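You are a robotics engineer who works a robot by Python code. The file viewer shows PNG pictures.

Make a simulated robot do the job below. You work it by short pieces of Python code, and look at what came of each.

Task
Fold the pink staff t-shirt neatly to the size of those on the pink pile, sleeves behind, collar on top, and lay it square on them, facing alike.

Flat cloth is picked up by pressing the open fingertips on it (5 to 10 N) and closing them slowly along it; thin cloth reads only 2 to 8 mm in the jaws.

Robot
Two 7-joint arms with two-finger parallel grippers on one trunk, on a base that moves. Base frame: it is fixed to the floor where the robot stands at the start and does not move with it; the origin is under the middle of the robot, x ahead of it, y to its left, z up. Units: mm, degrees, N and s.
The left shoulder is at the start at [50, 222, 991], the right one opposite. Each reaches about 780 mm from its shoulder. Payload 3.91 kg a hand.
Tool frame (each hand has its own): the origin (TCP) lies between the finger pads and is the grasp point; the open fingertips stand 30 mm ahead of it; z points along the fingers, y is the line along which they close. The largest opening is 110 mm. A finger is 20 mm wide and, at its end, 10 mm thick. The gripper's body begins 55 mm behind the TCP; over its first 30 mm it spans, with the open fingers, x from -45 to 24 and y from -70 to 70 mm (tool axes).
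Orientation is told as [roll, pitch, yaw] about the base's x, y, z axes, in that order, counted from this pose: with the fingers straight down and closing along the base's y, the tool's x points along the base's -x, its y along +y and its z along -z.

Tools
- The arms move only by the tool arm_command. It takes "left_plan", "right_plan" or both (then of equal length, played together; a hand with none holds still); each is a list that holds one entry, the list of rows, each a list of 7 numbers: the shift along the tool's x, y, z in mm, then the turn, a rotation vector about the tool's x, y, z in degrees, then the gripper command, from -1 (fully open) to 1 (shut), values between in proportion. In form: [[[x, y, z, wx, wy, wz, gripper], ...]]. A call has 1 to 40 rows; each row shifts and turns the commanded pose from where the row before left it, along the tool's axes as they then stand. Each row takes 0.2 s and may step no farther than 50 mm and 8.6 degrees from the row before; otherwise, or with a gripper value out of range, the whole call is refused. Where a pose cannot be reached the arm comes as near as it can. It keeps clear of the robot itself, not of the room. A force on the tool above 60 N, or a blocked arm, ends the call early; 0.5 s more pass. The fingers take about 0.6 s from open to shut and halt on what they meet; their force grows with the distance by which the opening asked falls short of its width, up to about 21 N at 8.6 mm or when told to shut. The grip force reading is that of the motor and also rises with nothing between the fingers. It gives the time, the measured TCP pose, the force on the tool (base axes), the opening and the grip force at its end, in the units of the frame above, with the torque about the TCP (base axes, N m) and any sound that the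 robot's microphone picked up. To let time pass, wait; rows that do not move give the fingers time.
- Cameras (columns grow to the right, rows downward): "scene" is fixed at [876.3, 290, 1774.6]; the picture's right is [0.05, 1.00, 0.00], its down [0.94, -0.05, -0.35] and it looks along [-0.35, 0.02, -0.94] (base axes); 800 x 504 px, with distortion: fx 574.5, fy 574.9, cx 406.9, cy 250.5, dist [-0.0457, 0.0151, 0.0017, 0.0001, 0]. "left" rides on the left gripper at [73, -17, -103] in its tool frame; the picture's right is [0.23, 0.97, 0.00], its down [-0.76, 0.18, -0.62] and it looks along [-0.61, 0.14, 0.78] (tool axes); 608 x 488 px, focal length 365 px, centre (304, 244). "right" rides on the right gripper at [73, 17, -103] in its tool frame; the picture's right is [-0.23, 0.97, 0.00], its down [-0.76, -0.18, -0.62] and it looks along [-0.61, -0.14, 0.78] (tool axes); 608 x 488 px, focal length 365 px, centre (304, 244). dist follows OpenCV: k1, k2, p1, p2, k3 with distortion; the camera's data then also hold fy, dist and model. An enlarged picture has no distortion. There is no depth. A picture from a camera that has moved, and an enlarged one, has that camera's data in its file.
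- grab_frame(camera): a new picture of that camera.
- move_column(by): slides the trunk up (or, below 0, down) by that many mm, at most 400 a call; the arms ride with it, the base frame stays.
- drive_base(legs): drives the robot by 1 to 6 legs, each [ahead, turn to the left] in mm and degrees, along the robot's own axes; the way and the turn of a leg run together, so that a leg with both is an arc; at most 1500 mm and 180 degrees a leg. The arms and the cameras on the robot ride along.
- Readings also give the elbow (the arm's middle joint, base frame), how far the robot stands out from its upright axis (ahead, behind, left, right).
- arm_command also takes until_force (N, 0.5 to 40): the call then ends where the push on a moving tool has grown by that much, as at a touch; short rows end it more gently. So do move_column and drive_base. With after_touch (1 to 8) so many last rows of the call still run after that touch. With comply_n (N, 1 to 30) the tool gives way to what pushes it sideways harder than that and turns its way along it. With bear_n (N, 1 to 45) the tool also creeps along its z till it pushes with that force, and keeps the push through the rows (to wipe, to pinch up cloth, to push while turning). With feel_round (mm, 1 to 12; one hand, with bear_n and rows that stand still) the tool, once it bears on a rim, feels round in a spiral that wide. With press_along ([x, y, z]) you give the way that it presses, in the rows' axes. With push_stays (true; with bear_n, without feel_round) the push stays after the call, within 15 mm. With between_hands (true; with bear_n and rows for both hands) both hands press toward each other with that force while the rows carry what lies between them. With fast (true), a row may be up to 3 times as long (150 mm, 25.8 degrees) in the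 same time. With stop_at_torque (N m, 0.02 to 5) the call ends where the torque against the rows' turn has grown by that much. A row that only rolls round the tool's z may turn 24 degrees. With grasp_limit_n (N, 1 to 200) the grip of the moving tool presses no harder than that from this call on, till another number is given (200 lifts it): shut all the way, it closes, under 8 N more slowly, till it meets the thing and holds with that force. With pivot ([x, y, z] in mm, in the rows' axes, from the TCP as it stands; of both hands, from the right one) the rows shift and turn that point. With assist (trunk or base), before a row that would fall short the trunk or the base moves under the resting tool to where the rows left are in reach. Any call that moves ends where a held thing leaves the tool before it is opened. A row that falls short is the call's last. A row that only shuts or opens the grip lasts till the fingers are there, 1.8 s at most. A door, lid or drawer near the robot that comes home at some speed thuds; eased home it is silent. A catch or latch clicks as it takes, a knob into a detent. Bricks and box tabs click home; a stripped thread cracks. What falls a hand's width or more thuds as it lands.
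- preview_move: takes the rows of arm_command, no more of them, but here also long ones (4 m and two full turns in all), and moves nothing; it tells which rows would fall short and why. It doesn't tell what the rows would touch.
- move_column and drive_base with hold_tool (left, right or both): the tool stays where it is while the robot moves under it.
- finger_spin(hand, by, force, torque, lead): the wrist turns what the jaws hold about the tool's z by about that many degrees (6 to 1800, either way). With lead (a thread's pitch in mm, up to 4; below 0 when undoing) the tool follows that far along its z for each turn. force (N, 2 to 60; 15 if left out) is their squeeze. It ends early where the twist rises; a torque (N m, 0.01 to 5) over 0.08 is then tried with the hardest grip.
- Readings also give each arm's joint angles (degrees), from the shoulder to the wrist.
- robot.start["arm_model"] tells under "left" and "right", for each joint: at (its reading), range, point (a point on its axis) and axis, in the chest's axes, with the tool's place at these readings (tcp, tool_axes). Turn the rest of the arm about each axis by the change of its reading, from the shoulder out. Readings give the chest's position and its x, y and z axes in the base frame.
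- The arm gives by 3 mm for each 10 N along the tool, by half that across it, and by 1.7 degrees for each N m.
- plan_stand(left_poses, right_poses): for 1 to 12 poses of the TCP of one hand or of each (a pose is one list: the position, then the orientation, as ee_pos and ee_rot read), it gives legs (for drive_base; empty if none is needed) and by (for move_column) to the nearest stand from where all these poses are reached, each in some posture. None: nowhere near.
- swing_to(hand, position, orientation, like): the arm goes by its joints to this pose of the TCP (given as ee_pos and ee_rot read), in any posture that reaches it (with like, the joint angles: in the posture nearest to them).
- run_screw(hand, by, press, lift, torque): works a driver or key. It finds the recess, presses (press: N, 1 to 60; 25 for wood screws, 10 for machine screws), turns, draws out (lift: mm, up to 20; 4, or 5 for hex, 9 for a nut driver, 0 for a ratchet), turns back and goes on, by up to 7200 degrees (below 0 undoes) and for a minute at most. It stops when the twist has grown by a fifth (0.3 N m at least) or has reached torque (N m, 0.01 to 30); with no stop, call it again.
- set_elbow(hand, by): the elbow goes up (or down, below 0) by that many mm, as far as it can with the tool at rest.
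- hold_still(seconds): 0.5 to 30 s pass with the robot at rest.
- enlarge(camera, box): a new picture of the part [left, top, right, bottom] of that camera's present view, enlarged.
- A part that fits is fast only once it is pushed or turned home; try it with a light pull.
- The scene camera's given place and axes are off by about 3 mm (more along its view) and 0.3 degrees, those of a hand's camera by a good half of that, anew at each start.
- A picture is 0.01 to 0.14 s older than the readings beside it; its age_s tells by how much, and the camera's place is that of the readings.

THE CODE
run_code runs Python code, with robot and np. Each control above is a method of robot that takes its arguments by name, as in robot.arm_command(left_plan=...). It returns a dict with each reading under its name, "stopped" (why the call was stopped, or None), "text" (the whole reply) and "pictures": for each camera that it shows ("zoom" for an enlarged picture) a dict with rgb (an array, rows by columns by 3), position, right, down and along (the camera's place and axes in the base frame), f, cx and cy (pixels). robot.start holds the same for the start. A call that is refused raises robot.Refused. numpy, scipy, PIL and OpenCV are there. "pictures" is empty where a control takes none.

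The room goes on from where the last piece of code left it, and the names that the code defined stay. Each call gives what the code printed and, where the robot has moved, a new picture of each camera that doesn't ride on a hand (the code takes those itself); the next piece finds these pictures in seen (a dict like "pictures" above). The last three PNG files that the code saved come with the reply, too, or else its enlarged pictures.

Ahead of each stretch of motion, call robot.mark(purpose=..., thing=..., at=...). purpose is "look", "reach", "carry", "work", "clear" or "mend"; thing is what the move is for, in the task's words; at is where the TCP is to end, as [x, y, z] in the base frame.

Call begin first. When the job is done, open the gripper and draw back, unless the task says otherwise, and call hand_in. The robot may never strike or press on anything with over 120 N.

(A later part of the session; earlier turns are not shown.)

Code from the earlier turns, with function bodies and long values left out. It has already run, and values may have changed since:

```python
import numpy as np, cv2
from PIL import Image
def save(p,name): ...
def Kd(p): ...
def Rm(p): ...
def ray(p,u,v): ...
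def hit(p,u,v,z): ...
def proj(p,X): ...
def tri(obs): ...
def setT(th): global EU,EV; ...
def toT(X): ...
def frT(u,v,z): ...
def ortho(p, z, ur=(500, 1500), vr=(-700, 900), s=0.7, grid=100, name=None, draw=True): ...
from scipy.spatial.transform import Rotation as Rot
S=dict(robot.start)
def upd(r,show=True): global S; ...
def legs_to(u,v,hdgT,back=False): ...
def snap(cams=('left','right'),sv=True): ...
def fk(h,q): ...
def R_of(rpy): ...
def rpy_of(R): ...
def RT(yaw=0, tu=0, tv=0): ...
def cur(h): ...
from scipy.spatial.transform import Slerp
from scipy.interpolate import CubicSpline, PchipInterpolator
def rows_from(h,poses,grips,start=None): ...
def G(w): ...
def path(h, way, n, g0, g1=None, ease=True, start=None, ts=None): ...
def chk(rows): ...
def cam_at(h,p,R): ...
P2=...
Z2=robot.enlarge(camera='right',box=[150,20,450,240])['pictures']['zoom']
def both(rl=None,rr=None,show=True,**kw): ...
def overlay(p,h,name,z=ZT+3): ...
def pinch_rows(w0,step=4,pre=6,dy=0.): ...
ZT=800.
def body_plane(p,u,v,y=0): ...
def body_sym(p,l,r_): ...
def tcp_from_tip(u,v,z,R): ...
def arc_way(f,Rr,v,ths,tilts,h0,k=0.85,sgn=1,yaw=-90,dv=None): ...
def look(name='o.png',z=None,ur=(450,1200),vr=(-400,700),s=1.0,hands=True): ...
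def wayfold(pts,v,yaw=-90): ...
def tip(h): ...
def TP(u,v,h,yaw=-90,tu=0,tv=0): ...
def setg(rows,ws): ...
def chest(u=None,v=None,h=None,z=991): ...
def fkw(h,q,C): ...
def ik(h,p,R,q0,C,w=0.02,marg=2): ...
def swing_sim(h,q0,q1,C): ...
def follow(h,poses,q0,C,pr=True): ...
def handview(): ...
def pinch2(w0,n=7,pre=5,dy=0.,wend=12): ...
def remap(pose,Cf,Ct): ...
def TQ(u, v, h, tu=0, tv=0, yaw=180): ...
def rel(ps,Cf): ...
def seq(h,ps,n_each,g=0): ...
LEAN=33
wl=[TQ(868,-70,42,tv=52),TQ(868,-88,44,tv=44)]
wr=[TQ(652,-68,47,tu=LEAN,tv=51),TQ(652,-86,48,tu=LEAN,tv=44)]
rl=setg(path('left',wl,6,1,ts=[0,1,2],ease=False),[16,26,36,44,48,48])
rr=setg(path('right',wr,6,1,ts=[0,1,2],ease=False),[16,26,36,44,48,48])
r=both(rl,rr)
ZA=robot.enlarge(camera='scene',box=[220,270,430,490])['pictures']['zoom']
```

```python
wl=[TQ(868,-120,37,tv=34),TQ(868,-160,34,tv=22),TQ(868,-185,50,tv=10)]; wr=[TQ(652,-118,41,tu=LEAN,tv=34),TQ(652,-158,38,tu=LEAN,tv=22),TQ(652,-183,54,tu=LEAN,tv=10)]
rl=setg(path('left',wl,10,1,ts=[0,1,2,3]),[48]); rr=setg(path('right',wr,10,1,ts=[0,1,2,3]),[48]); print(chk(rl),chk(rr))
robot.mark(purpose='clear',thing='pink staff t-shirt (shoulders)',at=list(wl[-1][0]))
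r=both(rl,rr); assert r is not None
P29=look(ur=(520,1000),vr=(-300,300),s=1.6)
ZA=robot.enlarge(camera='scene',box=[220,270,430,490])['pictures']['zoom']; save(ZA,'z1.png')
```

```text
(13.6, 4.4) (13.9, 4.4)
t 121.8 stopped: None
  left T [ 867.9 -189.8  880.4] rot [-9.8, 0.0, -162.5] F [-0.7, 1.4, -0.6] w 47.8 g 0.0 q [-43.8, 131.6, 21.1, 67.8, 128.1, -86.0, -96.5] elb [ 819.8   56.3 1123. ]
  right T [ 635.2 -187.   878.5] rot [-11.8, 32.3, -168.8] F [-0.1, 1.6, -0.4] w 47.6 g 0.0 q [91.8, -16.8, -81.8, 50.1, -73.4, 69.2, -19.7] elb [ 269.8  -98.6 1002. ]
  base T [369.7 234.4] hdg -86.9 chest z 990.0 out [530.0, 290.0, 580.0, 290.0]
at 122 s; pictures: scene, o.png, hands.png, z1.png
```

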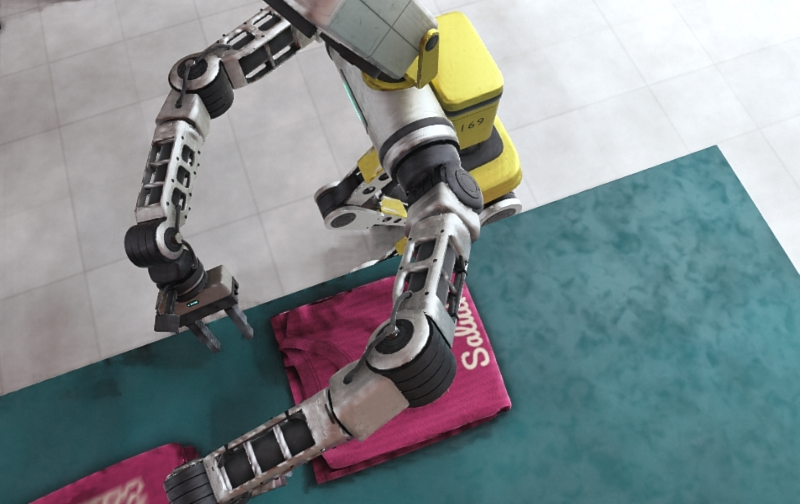

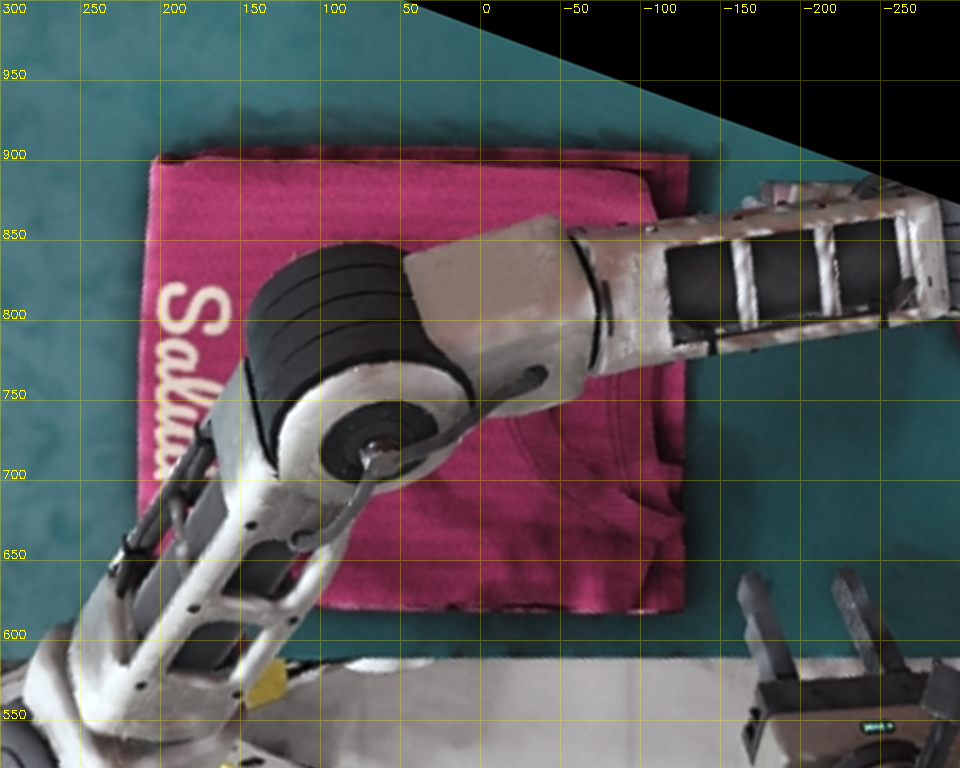

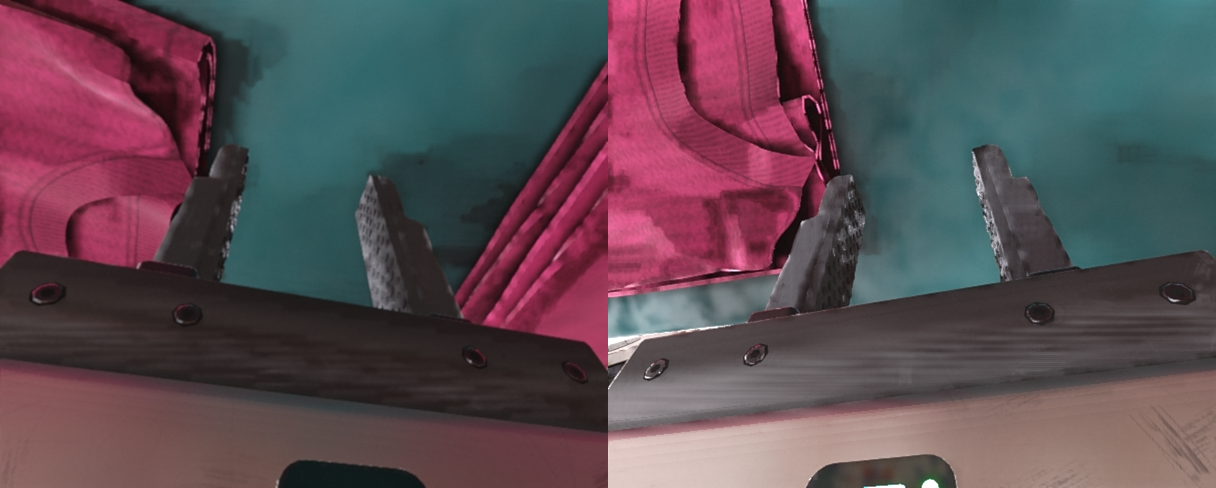

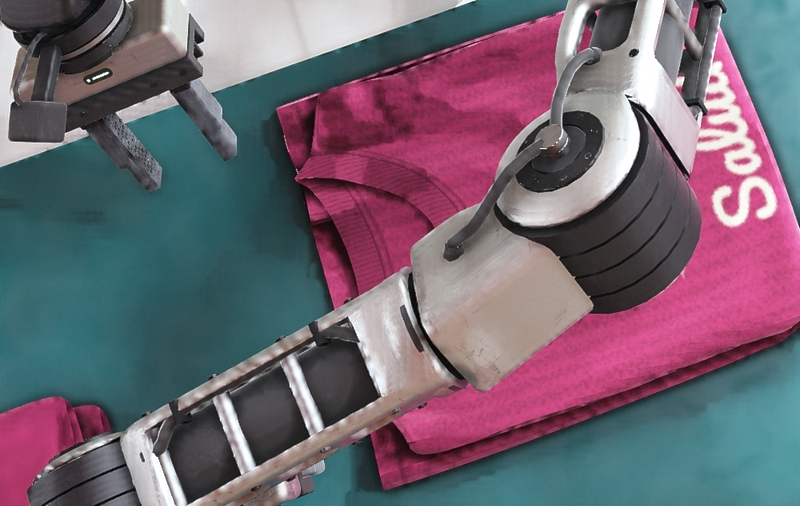

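```python
Cn=chest(); qL=np.array(S['left_joint angles']); bu,bv=toT(S['chest position'])[:2]; print(bu,bv)
Ck=chest(bu,bv,-60,990)
tgtL=remap(TQ(870,-82,130),Ck,Cn); print('left target now',toT(tgtL[0]))
def dev(h,q0,q1,C):
    ps=np.array([toT(fkw(h,q0+(q1-q0)*s,C)[0]) for s in np.linspace(0,1,21)])
    a,b=ps[0],ps[-1]; d=(b-a)/max(np.linalg.norm(b-a),1e-6); t=np.clip((ps-a)@d,0,np.linalg.norm(b-a))
    return round(float(np.linalg.norm(ps-a-t[:,None]*d,axis=1).max())),round(float(ps[:,2].min())),round(float(np.linalg.norm(np.diff(ps,axis=0),axis=1).sum()))
for A in ((880,-80,140),(900,-110,140),(870,-150,150),(900,-60,110)):
    qa,e=ik('left',*TQ(*A),qL,Cn)
    for B in (TQ(880,-110,130),TQ(820,-170,130),tgtL):
        for q0 in ([130,55,-125,90,115,-95,-60],[90,60,-90,90,100,-105,-60]):
            qb,e2=ik('left',*B,q0,Cn); print(A,qa.round(),round(e),'->',toT(B[0]).round(),qb.round(),round(e2),dev('left',qa,qb,Cn))
```

```text
368.91219548669795 236.61082397300504
left target now [ 672.1 -274.   960.1]
(880, -80, 140) [  5. 125.  -6.  92. 124. -88. -95.] 0 -> [ 880. -110.  960.] [ 143.   78. -122.   88.   99. -111.  -85.] 0 (107, 875, 297)
(880, -80, 140) [  5. 125.  -6.  92. 124. -88. -95.] 0 -> [ 880. -110.  960.] [ 132.   79. -109.   88.   97. -113.  -85.] 0 (102, 886, 273)
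(880, -80, 140) [  5. 125.  -6.  92. 124. -88. -95.] 0 -> [ 820. -170.  960.] [ 138.   65. -125.   84.  108. -101.  -78.] 0 (114, 854, 358)
(880, -80, 140) [  5. 125.  -6.  92. 124. -88. -95.] 0 -> [ 820. -170.  960.] [ 110.   68.  -86.   84.   96. -113.  -75.] 0 (88, 882, 298)
(880, -80, 140) [  5. 125.  -6.  92. 124. -88. -95.] 0 -> [ 672. -274.  960.] [ 123.   37. -117.   69.  116.  -95.  -93.] 0 (145, 822, 506)
(880, -80, 140) [  5. 125.  -6.  92. 124. -88. -95.] 0 -> [ 672. -274.  960.] [ 106.   40.  -85.   69.   96. -108.  -89.] 0 (129, 840, 477)
(900, -110, 140) [ -8. 119.   8.  82. 119. -93. -96.] 0 -> [ 880. -110.  960.] [ 143.   78. -122.   88.   99. -111.  -85.] 0 (117, 879, 309)
(900, -110, 140) [ -8. 119.   8.  82. 119. -93. -96.] 0 -> [ 880. -110.  960.] [ 132.   79. -109.   88.   97. -113.  -85.] 0 (112, 889, 287)
(900, -110, 140) [ -8. 119.   8.  82. 119. -93. -96.] 0 -> [ 820. -170.  960.] [ 138.   65. -125.   84.  108. -101.  -78.] 0 (118, 853, 378)
(900, -110, 140) [ -8. 119.   8.  82. 119. -93. -96.] 0 -> [ 820. -170.  960.] [ 110.   68.  -86.   84.   96. -113.  -75.] 0 (97, 880, 321)
(900, -110, 140) [ -8. 119.   8.  82. 119. -93. -96.] 0 -> [ 672. -274.  960.] [ 123.   37. -117.   69.  116.  -95.  -93.] 0 (156, 811, 546)
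(900, -110, 140) [ -8. 119.   8.  82. 119. -93. -96.] 0 -> [ 672. -274.  960.] [ 106.   40.  -85.   69.   96. -108.  -89.] 0 (140, 828, 517)
(870, -150, 150) [-19. 125.  17.  78. 123. -92. -93.] 0 -> [ 880. -110.  960.] [ 143.   78. -122.   88.   99. -111.  -85.] 0 (129, 880, 393)
(870, -150, 150) [-19. 125.  17.  78. 123. -92. -93.] 0 -> [ 880. -110.  960.] [ 132.   79. -109.   88.   97. -113.  -85.] 0 (126, 890, 369)
(870, -150, 150) [-19. 125.  17.  78. 123. -92. -93.] 0 -> [ 820. -170.  960.] [ 138.   65. -125.   84.  108. -101.  -78.] 0 (154, 853, 450)
(870, -150, 150) [-19. 125.  17.  78. 123. -92. -93.] 0 -> [ 820. -170.  960.] [ 110.   68.  -86.   84.   96. -113.  -75.] 0 (144, 881, 391)
(870, -150, 150) [-19. 125.  17.  78. 123. -92. -93.] 0 -> [ 672. -274.  960.] [ 123.   37. -117.   69.  116.  -95.  -93.] 0 (170, 808, 611)
(870, -150, 150) [-19. 125.  17.  78. 123. -92. -93.] 0 -> [ 672. -274.  960.] [ 106.   40.  -85.   69.   96. -108.  -89.] 0 (155, 825, 585)
(900, -60, 110) [   8.  129.  -19.   95.  128.  -79. -101.] 0 -> [ 880. -110.  960.] [ 143.   78. -122.   88.   99. -111.  -85.] 0 (92, 854, 307)
(900, -60, 110) [   8.  129.  -19.   95.  128.  -79. -101.] 0 -> [ 880. -110.  960.] [ 132.   79. -109.   88.   97. -113.  -85.] 0 (84, 866, 279)
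(900, -60, 110) [   8.  129.  -19.   95.  128.  -79. -101.] 0 -> [ 820. -170.  960.] [ 138.   65. -125.   84.  108. -101.  -78.] 0 (113, 833, 371)
(900, -60, 110) [   8.  129.  -19.   95.  128.  -79. -101.] 0 -> [ 820. -170.  960.] [ 110.   68.  -86.   84.   96. -113.  -75.] 0 (78, 864, 299)
(900, -60, 110) [   8.  129.  -19.   95.  128.  -79. -101.] 0 -> [ 672. -274.  960.] [ 123.   37. -117.   69.  116.  -95.  -93.] 0 (146, 802, 518)
(900, -60, 110) [   8.  129.  -19.   95.  128.  -79. -101.] 0 -> [ 672. -274.  960.] [ 106.   40.  -85.   69.   96. -108.  -89.] 0 (125, 823, 480)
at 122 s; pictures: none, as the robot has not moved
```

```python
WG=56
tR=remap(TQ(650,-80,85),Ck,Cn); print(toT(tR[0]))
rl=setg(path('left',[TQ(876,-160,115,tv=2),TQ(892,-75,165,tu=8,tv=-5)],10,0),[48,WG])
mid=(tR[0]*0.3+cur('right')[0]*0.7+np.array([0,0,15]),Slerp([0,1],Rot.from_matrix([cur('right')[1],tR[1]]))(0.3).as_matrix())
rr=setg(path('right',[mid,tR],10,0),[48,WG]); print(chk(rl),chk(rr))
robot.mark(purpose='reach',thing='pink staff t-shirt (folded, collar corners)',at=list(TQ(870,-82,20)[0]))
r=both(rl,rr); assert r is not None and r['stopped'] is None
Cn=chest(); qa=np.array(S['left_joint angles'])
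B=TQ(865,-140,165,tu=8,tv=-10)
for q0 in ([115,74,-92,86,97,-105,-80],[100,74,-80,86,97,-105,-80],[130,70,-110,86,97,-100,-80]):
    qb,e=ik('left',*B,q0,Cn); print(qb.round(),e,dev('left',qa,qb,Cn))
```

```text
[ 476.7 -172.8  915. ]
(20.2, 2.2) (19.6, 5.1)
t 124.3 stopped: None
  left T [887.5 -71.9 994. ] rot [5.4, 8.0, -162.0] F [-0.2, 1.6, -0.7] w 55.7 g 0.1 q [14.9, 117.3, -2.4, 97.8, 110.1, -94.1, -88.0] elb [ 857.4  229.  1126. ]
  right T [ 476.1 -173.1  914.4] rot [0.2, 0.2, 170.6] F [0.5, 0.4, 0.1] w 55.6 g 0.0 q [108.4, -2.1, -91.2, 74.8, -72.0, 92.9, 17.1] elb [ 195.6 -104.6 1083. ]
  base T [369.7 234.4] hdg -86.9 chest z 989.8 out [490.0, 290.0, 590.0, 290.0]
[ 121.   77.  -90.   94.   88. -112.  -78.] 0.002134141597151979 (67, 930, 213)
[ 116.   77.  -84.   94.   87. -113.  -78.] 0.010928285797295857 (64, 933, 207)
[ 136.   77. -108.   94.   92. -108.  -78.] 0.002487817069774212 (76, 919, 237)
at 124 s; pictures: scene
```

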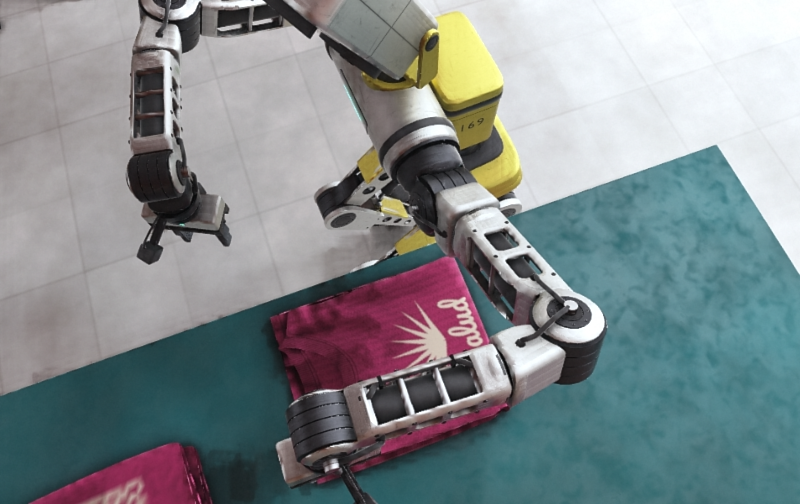

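```python
best=[]
for B_ in ((865,-140,140,8,-10),(850,-150,130,8,-15),(865,-130,120,8,-10),(840,-170,140,10,-20)):
    B=TQ(B_[0],B_[1],B_[2],tu=B_[3],tv=B_[4])
    qb,e=ik('left',*B,[105,74,-80,86,97,-105,-80],Cn); d=dev('left',qa,qb,Cn); print(B_,qb.round(),round(e,2),d,round(B[0][2]-d[1]))
    best.append((B,qb))
B,qb=best[1]
try:
    r=upd(robot.swing_to(hand='left',position=[float(x) for x in B[0]],orientation=[float(x) for x in rpy_of(B[1])],like=[float(x) for x in qb]))
except robot.Refused as e: print('refused',e)
```

```text
(865, -140, 140, 8, -10) [ 108.   80.  -79.   97.   86. -110.  -78.] 0.0 (67, 927, 194) 42
(850, -150, 130, 8, -15) [ 107.   82.  -79.  102.   86. -104.  -74.] 0.0 (65, 924, 195) 35
(865, -130, 120, 8, -10) [ 106.   83.  -80.  101.   86. -108.  -77.] 0.0 (68, 921, 184) 28
(840, -170, 140, 10, -20) [ 107.   80.  -79.  104.   83. -101.  -70.] 0.01 (65, 926, 209) 42
t 127.7 stopped: None
  left T [ 846.  -142.2  959.3] rot [15.0, 7.6, -160.5] F [0.7, 2.6, -0.9] w 55.7 g 0.0 q [103.5, 81.3, -75.5, 101.9, 85.6, -105.0, -73.8] elb [ 888.1  153.3 1009. ]
  right T [ 476.7 -172.9  914.7] rot [0.1, 0.2, 170.7] F [-0.7, 0.8, -1.1] w 55.6 g 0.0 q [108.6, -2.2, -91.3, 74.6, -71.7, 92.8, 17.0] elb [ 196.6 -104.9 1083. ]
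  base T [369.7 234.4] hdg -86.9 chest z 989.2 out [490.0, 290.0, 570.0, 290.0]
at 128 s; pictures: scene
```

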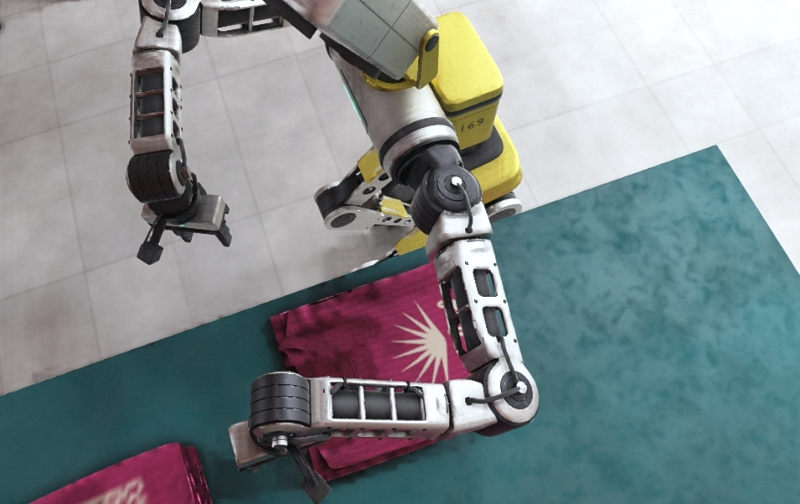

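```python
r=upd(robot.drive_base(legs=[[0,27]],hold_tool='left')); assert r['stopped'] is None
print(tip('left'),tip('right'))
P30=look(ur=(520,1000),vr=(-300,300),s=1.6,z=ZT+15)
```

```text
t 132.6 stopped: None
  left T [ 846.5 -141.4  958.7] rot [15.0, 7.5, -160.2] F [-1.2, 1.4, -0.6] w 55.7 g 0.0 q [100.3, 36.7, -77.0, 75.8, 83.1, -97.3, -80.7] elb [ 849.8  174.8 1038. ]
  right T [650.6 -78.4 914.9] rot [0.2, 0.1, -162.5] F [0.1, 0.8, -0.8] w 55.6 g 0.1 q [108.6, -2.1, -91.2, 74.7, -71.8, 92.9, 17.4] elb [ 370.3 -146.  1083. ]
  base T [367.7 235.1] hdg -59.5 chest z 989.3 out [610.0, 290.0, 450.0, 290.0]
[ 850.6 -149.   930. ] [650.6 -78.6 884.9]
at 133 s; pictures: scene, o.png, hands.png
```

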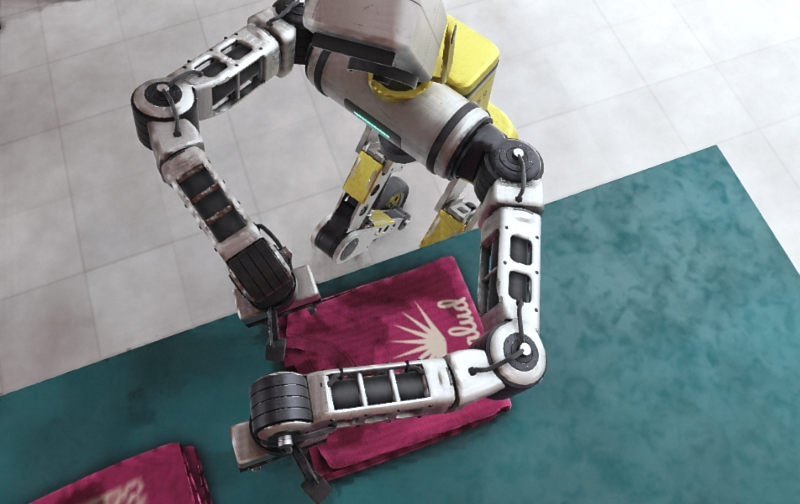

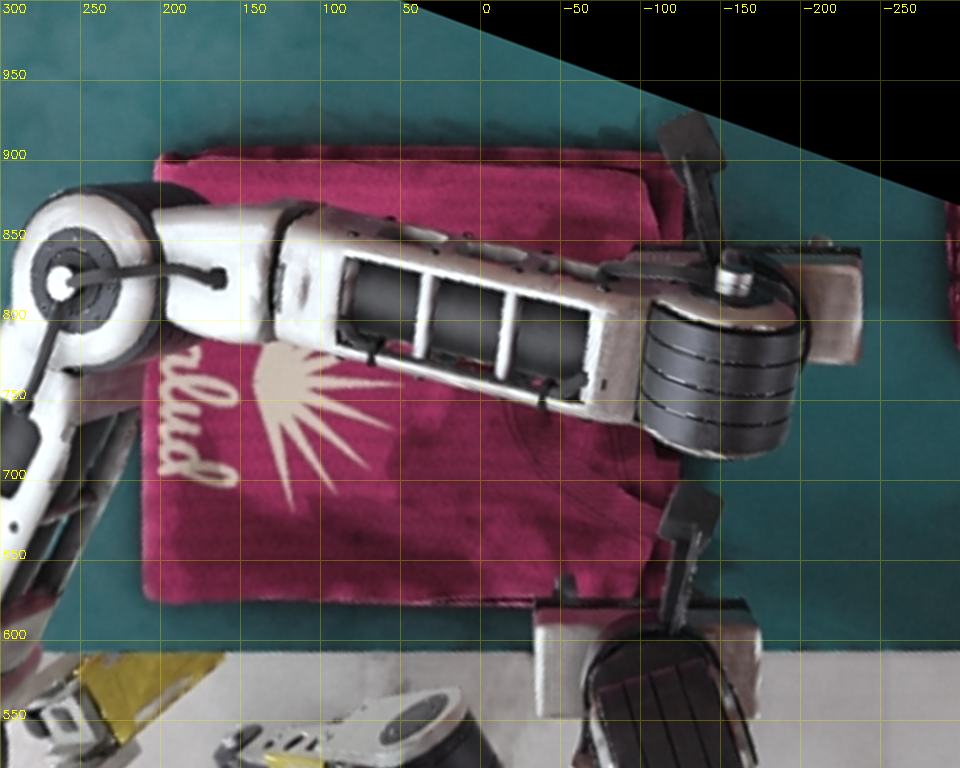

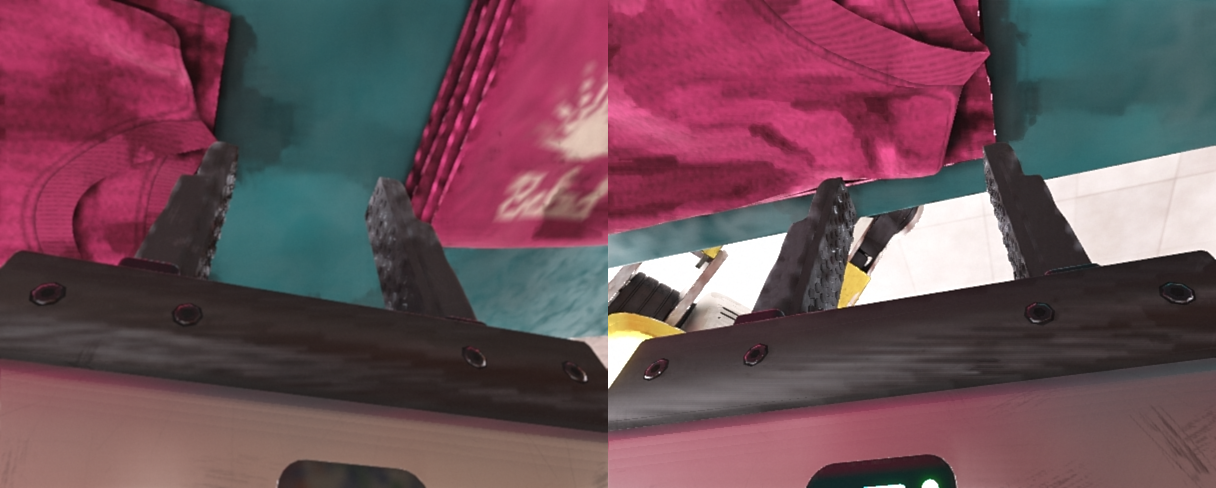

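```python
rl=setg(path('left',[TQ(866,-100,65,tu=1,tv=-3),TQ(867,-87,30)],8,0),[WG]); rr=setg(path('right',[TQ(652,-85,30)],8,0),[WG]); print(chk(rl),chk(rr))
robot.mark(purpose='reach',thing='pink staff t-shirt (folded, collar corners)',at=list(TQ(867,-87,8)[0]))
r=both(rl,rr); assert r is not None and r['stopped'] is None
def handview(z=ZT+8):
    p=snap(('left','right'),sv=False)
    for h in('left','right'): overlay(p[h],h,'_'+h+'.jpg',z=z)
    Image.fromarray(np.hstack([np.array(Image.open('_left.jpg')),np.array(Image.open('_right.jpg'))])).save('hands.png'); return p
P31=handview()
a_=ortho(P31['left'],ZT+10,ur=(800,930),vr=(-160,0),s=3.6,grid=20); b_=ortho(P31['right'],ZT+10,ur=(590,720),vr=(-160,0),s=3.6,grid=20)
Image.fromarray(np.hstack([a_,b_])).save('o.png')
```

```text
(17.5, 3.0) (8.4, 0.0)
t 135.4 stopped: None
  left T [866.5 -88.5 859.9] rot [-0.1, 0.2, -162.3] F [-0.8, 1.7, 0.0] w 55.7 g 0.1 q [90.5, 41.8, -78.9, 75.7, 87.3, -101.2, -86.4] elb [863.3 194.7 995. ]
  right T [652.  -85.  860.2] rot [0.2, 0.1, -162.5] F [0.2, -0.2, 0.5] w 55.6 g 0.0 q [103.4, -1.5, -95.1, 77.0, -75.9, 87.7, 17.8] elb [ 372.  -153.8 1056. ]
  base T [367.7 235. ] hdg -59.5 chest z 989.3 out [590.0, 290.0, 470.0, 290.0]
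at 136 s; pictures: scene, hands.png, o.png
```

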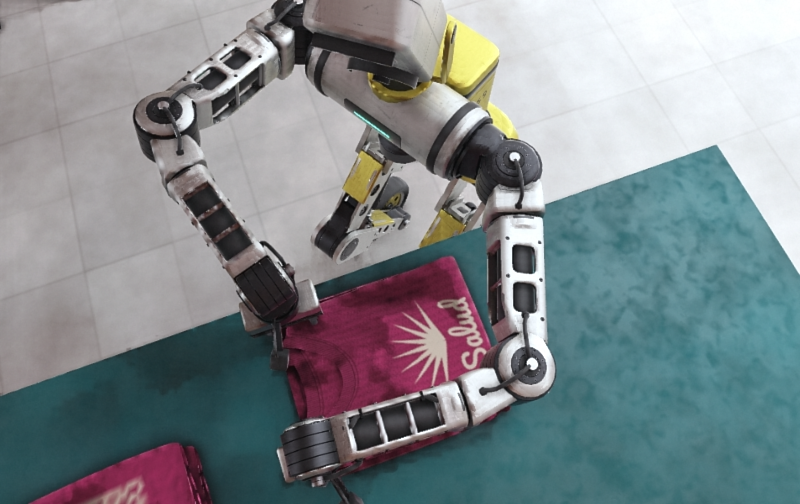

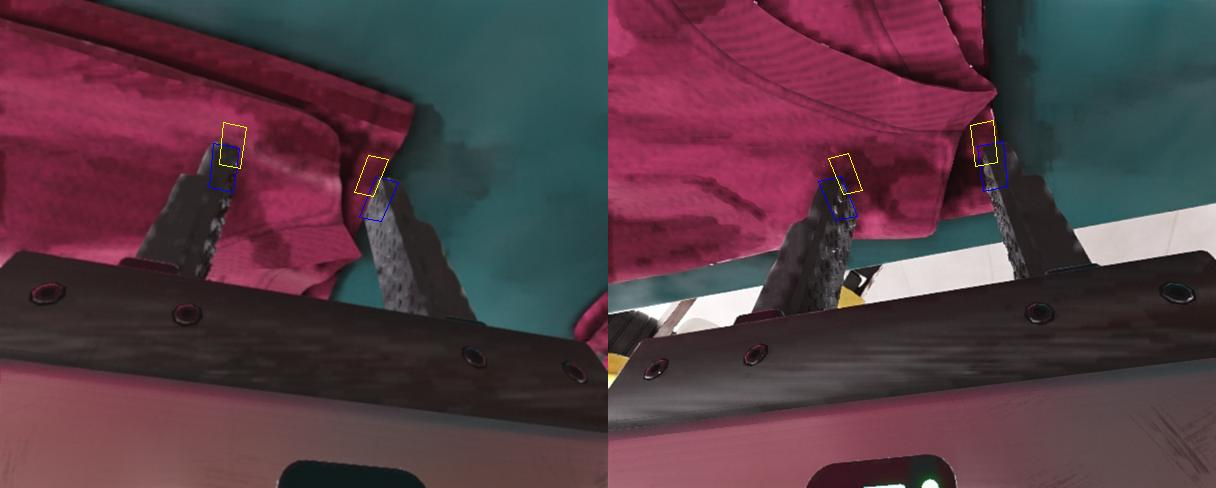

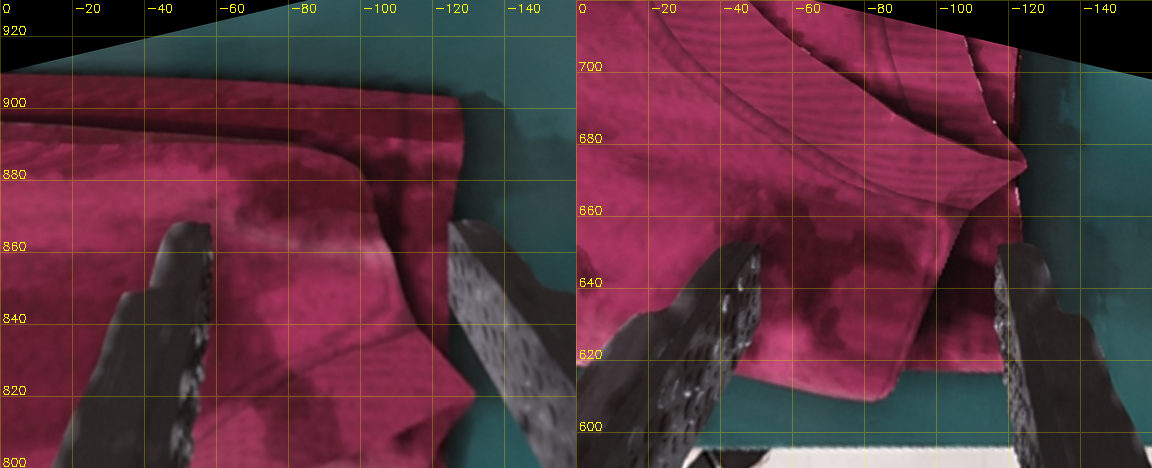

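```python
def pose_I(u,vI,hI,w,dz=5.0):
    phi=np.degrees(np.arcsin(dz/(max(w,13)+10))); R=TQ(0,0,0,tv=phi)[1]
    return (frT(u,vI,ZT+hI)-R@np.array([0,-w/2,30.]),R)
def stack_pinch(h,u,vI):
    ws=[WG]*9+[51,46,41,36,31,26,21,16,12]+[9,9,9]
    hs=[27,21,17]+[17]*(len(ws)-3)
    poses=[pose_I(u,vI,hh,w) for hh,w in zip(hs,ws)]
    c=cur(h); poses[0]=((c[0]+poses[1][0])/2,Slerp([0,1],Rot.from_matrix([c[1],poses[1][1]]))(0.5).as_matrix())
    gs=[G(w) for w in ws[:-3]]+[1.0]*3
    return rows_from(h,poses,gs)
rl=stack_pinch('left',866.5,-56); rr=stack_pinch('right',652,-54); print(chk(rl),chk(rr))
pv=robot.preview_move(left_plan=[rl],right_plan=[rr])['text']; print(pv); assert 'every row' in pv
robot.mark(purpose='reach',thing='pink staff t-shirt (pinch folded shirt)',at=list(pose_I(866.5,-56,9,9)[0]))
r=upd(robot.arm_command(left_plan=[rl],right_plan=[rr],bear_n=8))
print(tip('left'),tip('right'))
P32=look(ur=(520,1000),vr=(-300,300),s=1.6,z=ZT+15)
```

```text
(5.7, 2.1) (5.7, 2.3)
every row is in reach
t 140.1 stopped: None
  left T [865.9 -67.1 837.1] rot [-12.1, 0.0, -162.8] F [0.8, -1.1, 6.3] w 10.4 g 20.3 q [89.1, 38.6, -81.8, 71.0, 87.3, -109.1, -88.2] elb [856.3 179.  988. ]
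  right T [652.2 -65.4 837.6] rot [-12.9, 0.2, -162.7] F [-1.3, -1.4, 8.2] w 10.7 g 20.7 q [96.6, -0.2, -92.4, 74.7, -70.5, 86.0, 14.6] elb [ 369.  -163.4 1023. ]
  base T [367.7 235. ] hdg -59.5 chest z 989.4 out [600.0, 290.0, 460.0, 290.0]
[866.  -60.8 807.8] [652.3 -58.7 808.4]
at 140 s; pictures: scene, o.png, hands.png
```

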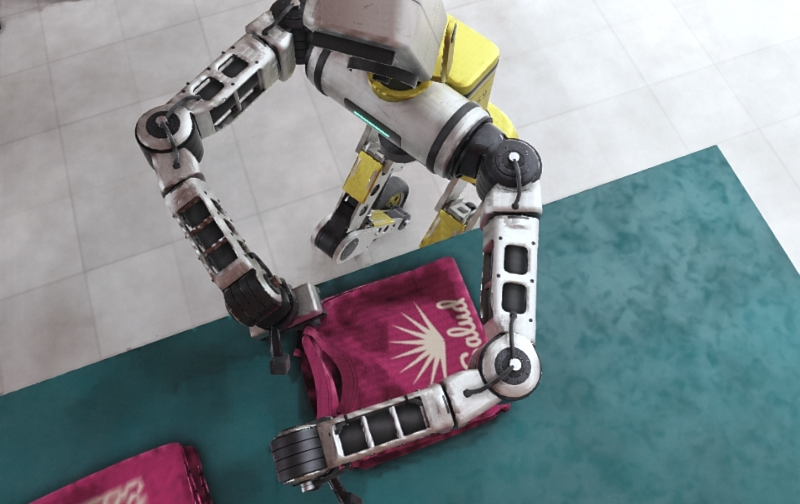

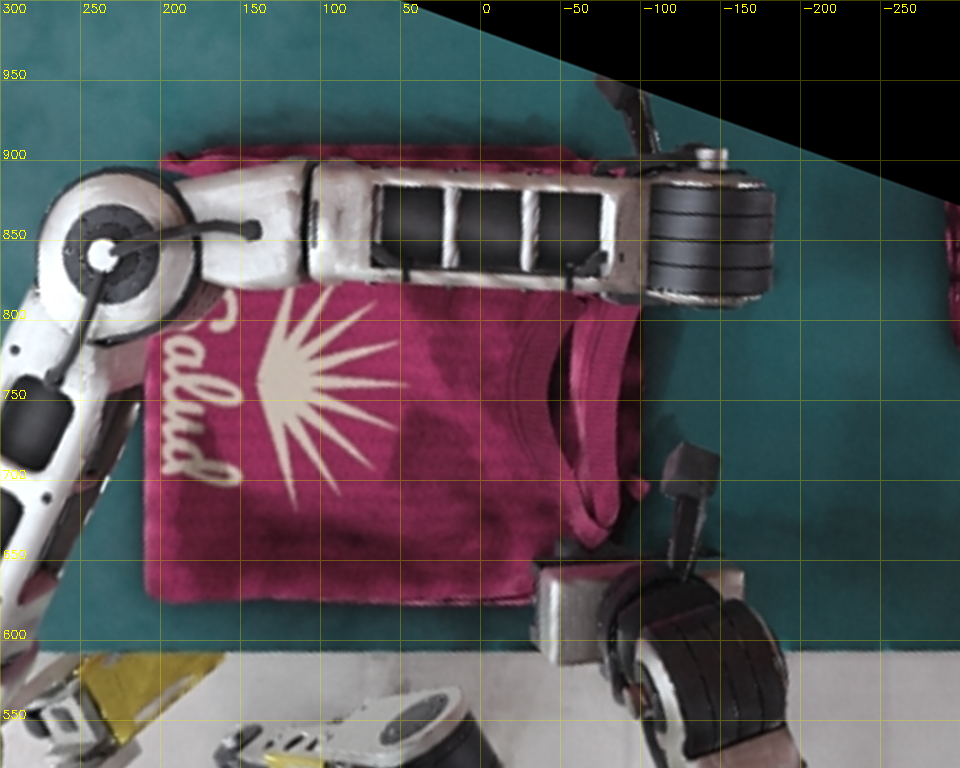

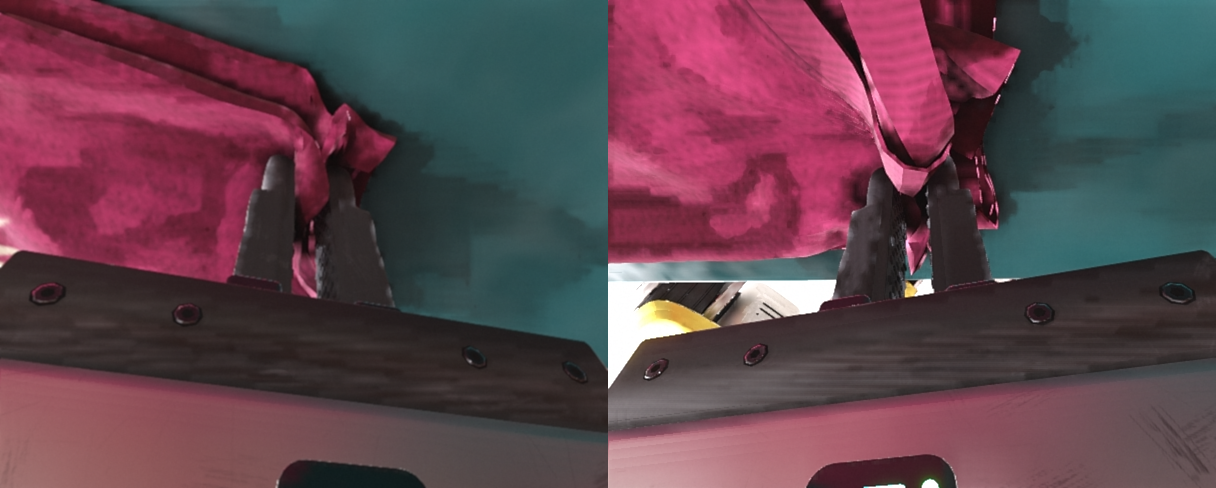

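```python
print('blue table',[toT(hit(P2['right'],u,v,750)) for u,v in((40,233),(288,277))],'yellow',toT(hit(P2['right'],28,272,0)))
print(proj(P32['scene'],[frT(150,-900,0),frT(560,-900,0),frT(150,-850,900),frT(500,-850,900)]).round())
robot.mark(purpose='carry',thing='pink staff t-shirt (folded)',at=list(frT(1040,-325,870)))
r=upd(robot.move_column(by=90))
P33=look(ur=(520,1000),vr=(-300,300),s=1.6,z=ZT+15)
ZA=robot.enlarge(camera='scene',box=[220,240,540,490])['pictures']['zoom']; save(ZA,'z1.png')
```

```text
blue table [array([  629.7, -1173.8,   750. ]), array([ 1451.1, -1184.9,   750. ])] yellow [  601.5 -4295.9     0. ]
[[  54.  325.]
 [  75.  453.]
 [-212.  198.]
 [-216.  392.]]
t 142.2 stopped: None
  left T [866.9 -65.7 921.2] rot [-12.6, -0.2, -162.7] F [-0.9, 0.6, -2.1] w 10.2 g 20.0 q [88.9, 38.8, -82.6, 71.1, 87.6, -108.6, -88.2] elb [ 856.6  180.  1077.1]
  right T [652.5 -64.  923.2] rot [-12.8, -0.1, -162.6] F [-0.7, 0.8, -1.0] w 9.8 g 19.3 q [96.3, -0.3, -92.6, 75.0, -70.8, 85.8, 14.8] elb [ 369.3 -162.4 1111. ]
  base T [367.7 235. ] hdg -59.5 chest z 1079.5 out [600.0, 290.0, 460.0, 290.0]
at 143 s; pictures: scene, o.png, hands.png, z1.png
```

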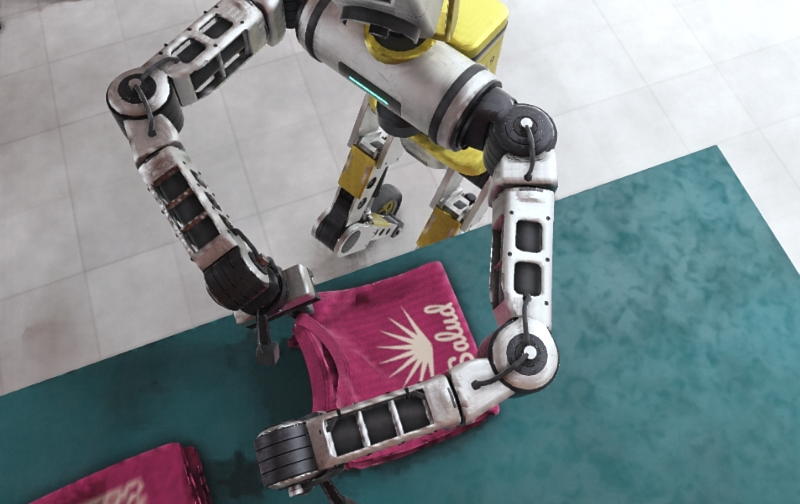

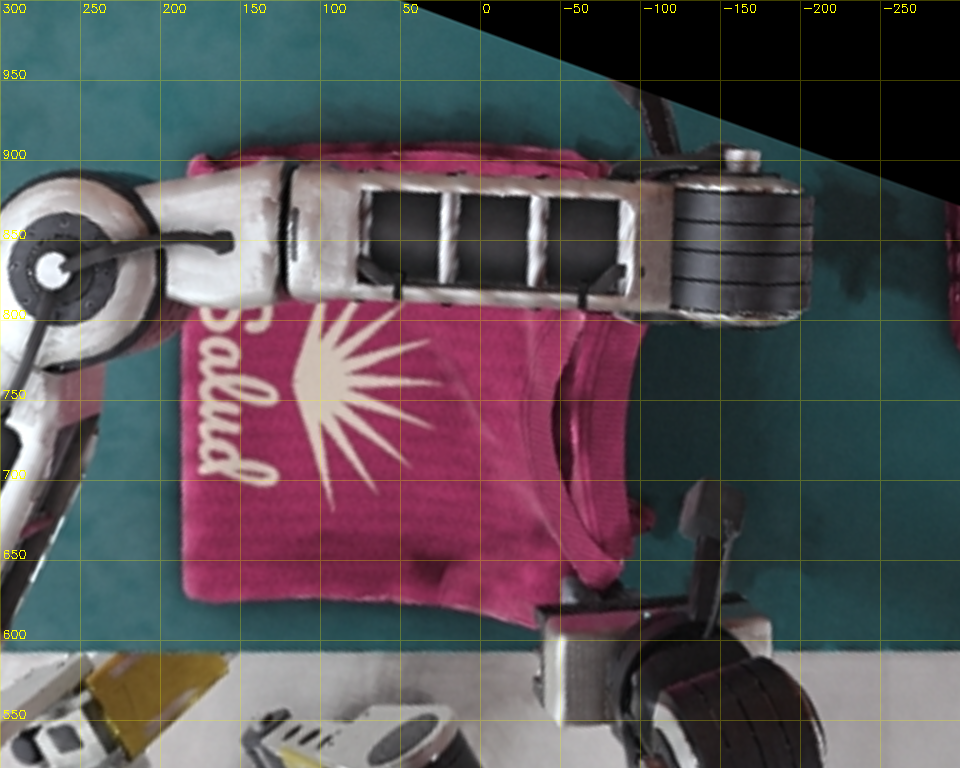

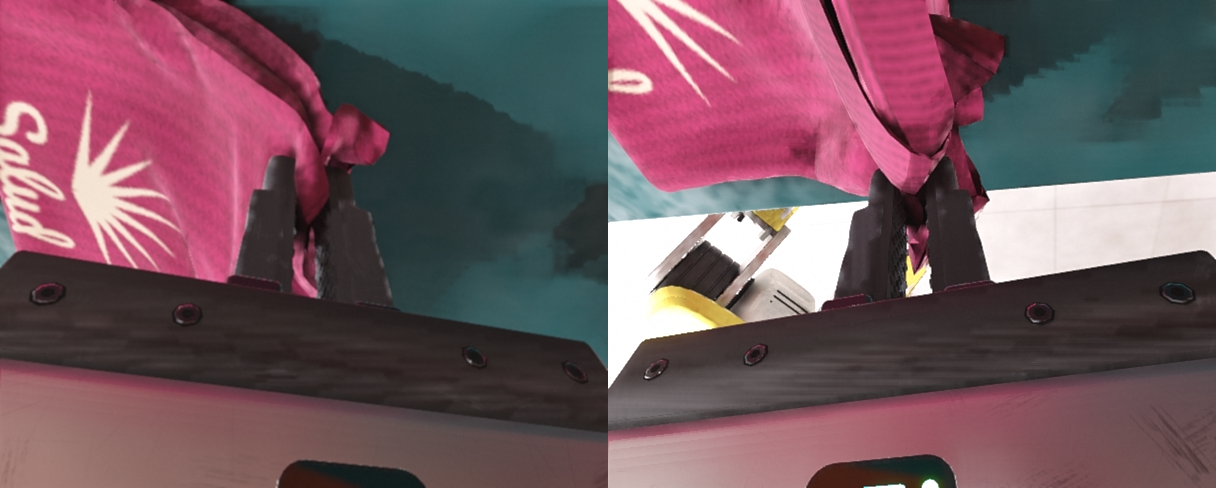

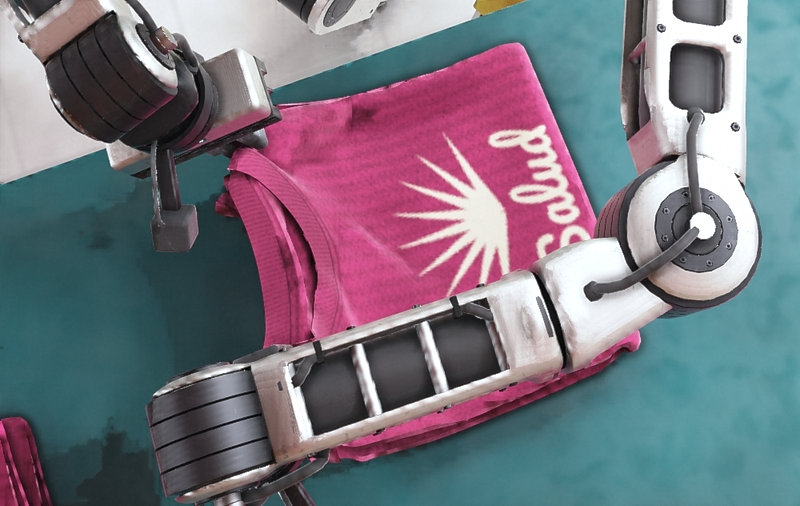

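```python
HS=107.0
def pair(u,v,h,psi,tau,hs=HS):
    R=Rot.from_rotvec([0,0,np.radians(psi+90)]).as_matrix()@TQ(0,0,0,tv=-tau)[1]
    l=np.array([-np.sin(np.radians(psi)),np.cos(np.radians(psi))])
    return [(tcp_from_tip(u+s*hs*l[0],v+s*hs*l[1],ZT+h,R),R) for s in(1,-1)]
def pair_rows(keys,n,g=1.0,ease=True,ts=None):
    k=np.array(keys,float); ts=np.linspace(0,1,len(k)) if ts is None else np.array(ts,float)/ts[-1]
    f=PchipInterpolator(ts,k); s=np.arange(1,n+1)/n
    if ease: s=0.6*s+0.4*(0.5-0.5*np.cos(np.pi*s))
    ps=[pair(*f(min(x,1))) for x in s]
    return rows_from('left',[p[0] for p in ps],[g]*n),rows_from('right',[p[1] for p in ps],[g]*n)
def pair_now():
    a,b=tip('left'),tip('right'); c=(a+b)/2; d=a-b
    psi=np.degrees(np.arctan2(d[1],d[0]))-90
    z=toT(cur('left')[1][:,2]); tau=np.degrees(np.arctan2(z[0]*np.cos(np.radians(psi))+z[1]*np.sin(np.radians(psi)),-z[2]))
    return [c[0],c[1],c[2]-ZT,psi,tau],np.linalg.norm(d)/2
k0,hs=pair_now(); print(np.array(k0),hs)
bu,bv=toT(S['chest position'])[:2]; hd=-59.5; f_=np.array([np.cos(np.radians(hd)),np.sin(np.radians(hd))]); l_=np.array([-f_[1],f_[0]])
ce=np.array([bu,bv])+330*f_; print(ce)
for tau in (20,30):
    keys=[k0,[756,-20,205,-89,0],[715,0,318,-82,tau*0.7],[ce[0],ce[1],352,hd,tau]]
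    rl,rr=pair_rows(keys,20,ts=[0,1,2.1,3.7]); pv=robot.preview_move(left_plan=[rl],right_plan=[rr])['text']; print(tau,chk(rl),chk(rr),pv)
    if 'every row' in pv: break
assert 'every row' in pv
r=both(rl,rr); assert r is not None
P34=snap(('left','right'),sv=False); Image.fromarray(np.hstack([P34['left']['rgb'],P34['right']['rgb']])).save('hands.png')
```

```text
[759.6 -58.3  92.9 -90.5 -12.6] 107.17236853755439
[536.6 -47.5]
20 (29.6, 3.6) (28.2, 3.6) every row is in reach
t 147.3 stopped: None
  left T [ 623.    16.  1180.8] rot [20.1, 0.2, -132.1] F [-0.5, 1.6, -0.5] w 9.4 g 17.7 q [135.5, 35.3, -80.0, 111.0, 119.0, -104.6, -8.6] elb [ 809.3  232.7 1263. ]
  right T [ 438.5  -92.9 1180.1] rot [20.0, -0.1, -132.1] F [1.0, -0.2, -1.1] w 9.1 g 18.0 q [135.9, 35.1, -80.8, 110.7, -60.9, 103.9, -9.2] elb [ 155.9 -147.6 1264. ]
  base T [367.7 235.1] hdg -59.5 chest z 1078.9 out [350.0, 290.0, 440.0, 440.0]
at 148 s; pictures: scene, hands.png
```

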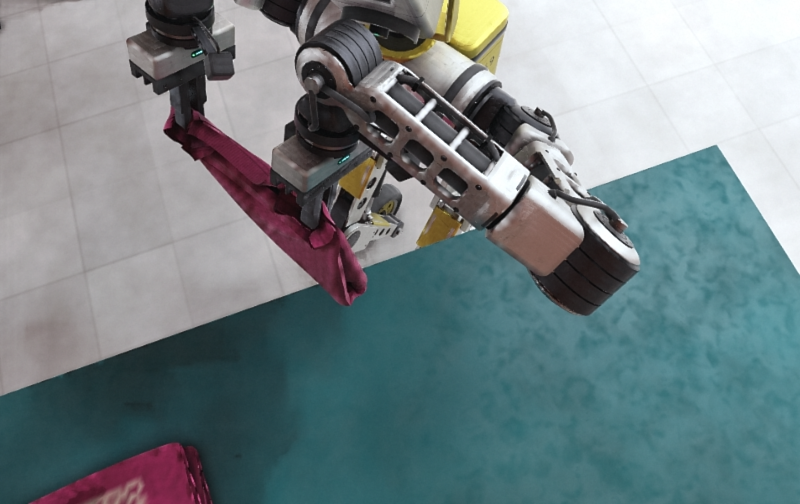

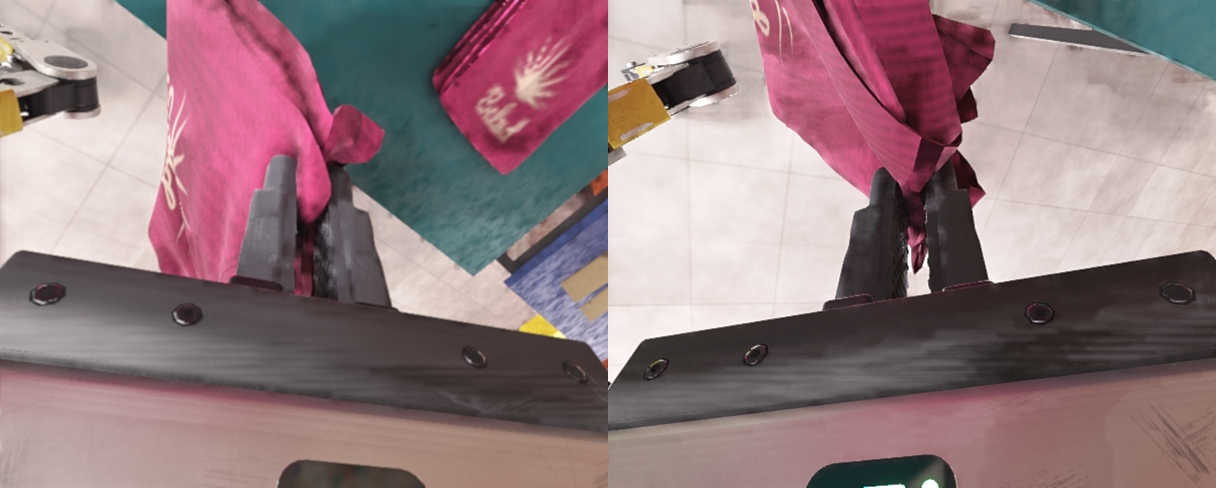

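```python
ims=[ortho(p,829,ur=(730,1160),vr=(-630,-250),s=1.25,grid=50) for p in (Z2,P34['left'],P34 and seen['scene'])]
Image.fromarray(np.hstack(ims)).save('o.png')
for nm,(u,v) in {'nearL':(178,103),'nearR':(45,333),'farR':(358,419),'farL':(567,281),'tipL':(535,321),'tipR':(421,394),'Lside a':(215,116),'Lside b':(500,258),'Rside a':(100,357),'Rside b':(300,409),'fold a':(150,143),'fold b':(70,275)}.items():
    print(nm,[toT(hit(Z2,u,v,z))[:2] for z in (824,829,834)])
```

```text
nearL [array([ 771.6, -318.8]), array([ 769.6, -314.8]), array([ 767.6, -310.8])]
nearR [array([ 789.2, -586. ]), array([ 787. , -578.1]), array([ 784.7, -570.3])]
farR [array([1119.5, -569.2]), array([1112.5, -561.6]), array([1105.5, -554. ])]
farL [array([1098.9, -292.7]), array([1092.2, -289.1]), array([1085.6, -285.4])]
tipL [array([1124.5, -342.4]), array([1117.5, -338.1]), array([1110.5, -333.8])]
tipR [array([1136.5, -491.1]), array([1129.3, -484.7]), array([1122. , -478.2])]
Lside a [array([ 792.9, -314.6]), array([ 790.6, -310.6]), array([ 788.3, -306.7])]
Lside b [array([1031.6, -304.4]), array([1025.9, -300.6]), array([1020.2, -296.8])]
Rside a [array([ 841.9, -597.5]), array([ 838.9, -589.5]), array([ 835.9, -581.5])]
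Rside b [array([1052.5, -583.7]), array([1046.5, -575.9]), array([1040.5, -568.1])]
fold a [array([ 771.4, -353.3]), array([ 769.5, -348.9]), array([ 767.5, -344.4])]
fold b [array([ 778.2, -499.8]), array([ 776.1, -493.2]), array([ 774. , -486.7])]
at 148 s; pictures: o.png
```

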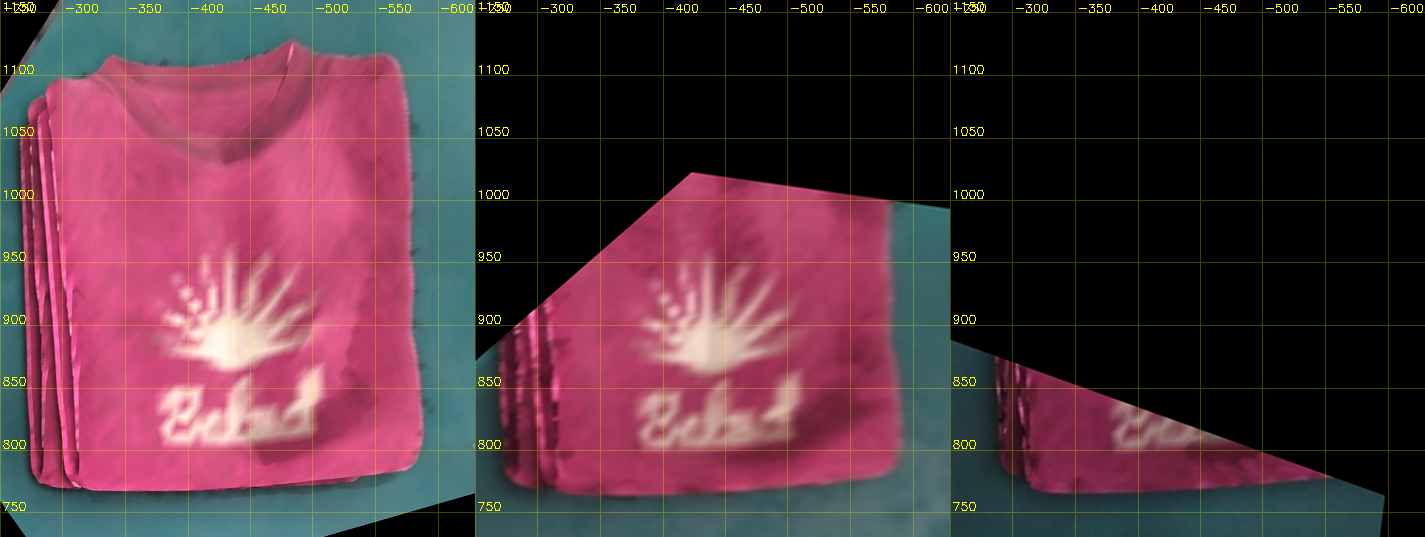

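```python
lg=legs_to(364,-435,0); print(lg)
robot.mark(purpose='carry',thing='pink staff t-shirt (folded)',at=list(frT(1040,-325,870)))
r=upd(robot.drive_base(legs=lg))
print(toT(S['chest position']),np.array(pair_now()[0]))
P35=snap(('left','right'),sv=False); Image.fromarray(np.hstack([P35['left']['rgb'],P35['right']['rgb']])).save('hands.png')
```

```text
[[0, -30.835825505817525], [670.1144596375067, 0], [0, 90.31668426237792]]
t 156.8 stopped: None
  left T [ 677.3 -327.4 1180.9] rot [20.1, 0.1, -71.8] F [-1.9, 0.2, -0.8] w 8.6 g 16.3 q [135.5, 35.5, -80.0, 111.0, 119.0, -104.7, -8.3] elb [ 583.5  -58.  1262. ]
  right T [ 680.  -542.5 1180.4] rot [20.0, -0.1, -71.8] F [-0.5, -0.6, -0.5] w 8.6 g 16.8 q [135.7, 35.1, -80.6, 110.6, -61.0, 103.9, -9.6] elb [ 585.7 -813.5 1264. ]
  base T [ 358.2 -439. ] hdg 0.1 chest z 1078.9 out [360.0, 290.0, 440.0, 440.0]
[ 358.9 -437.4 1078.9] [ 689.  -434.8  352.5    0.7   20.1]
at 157 s; pictures: scene, hands.png
```

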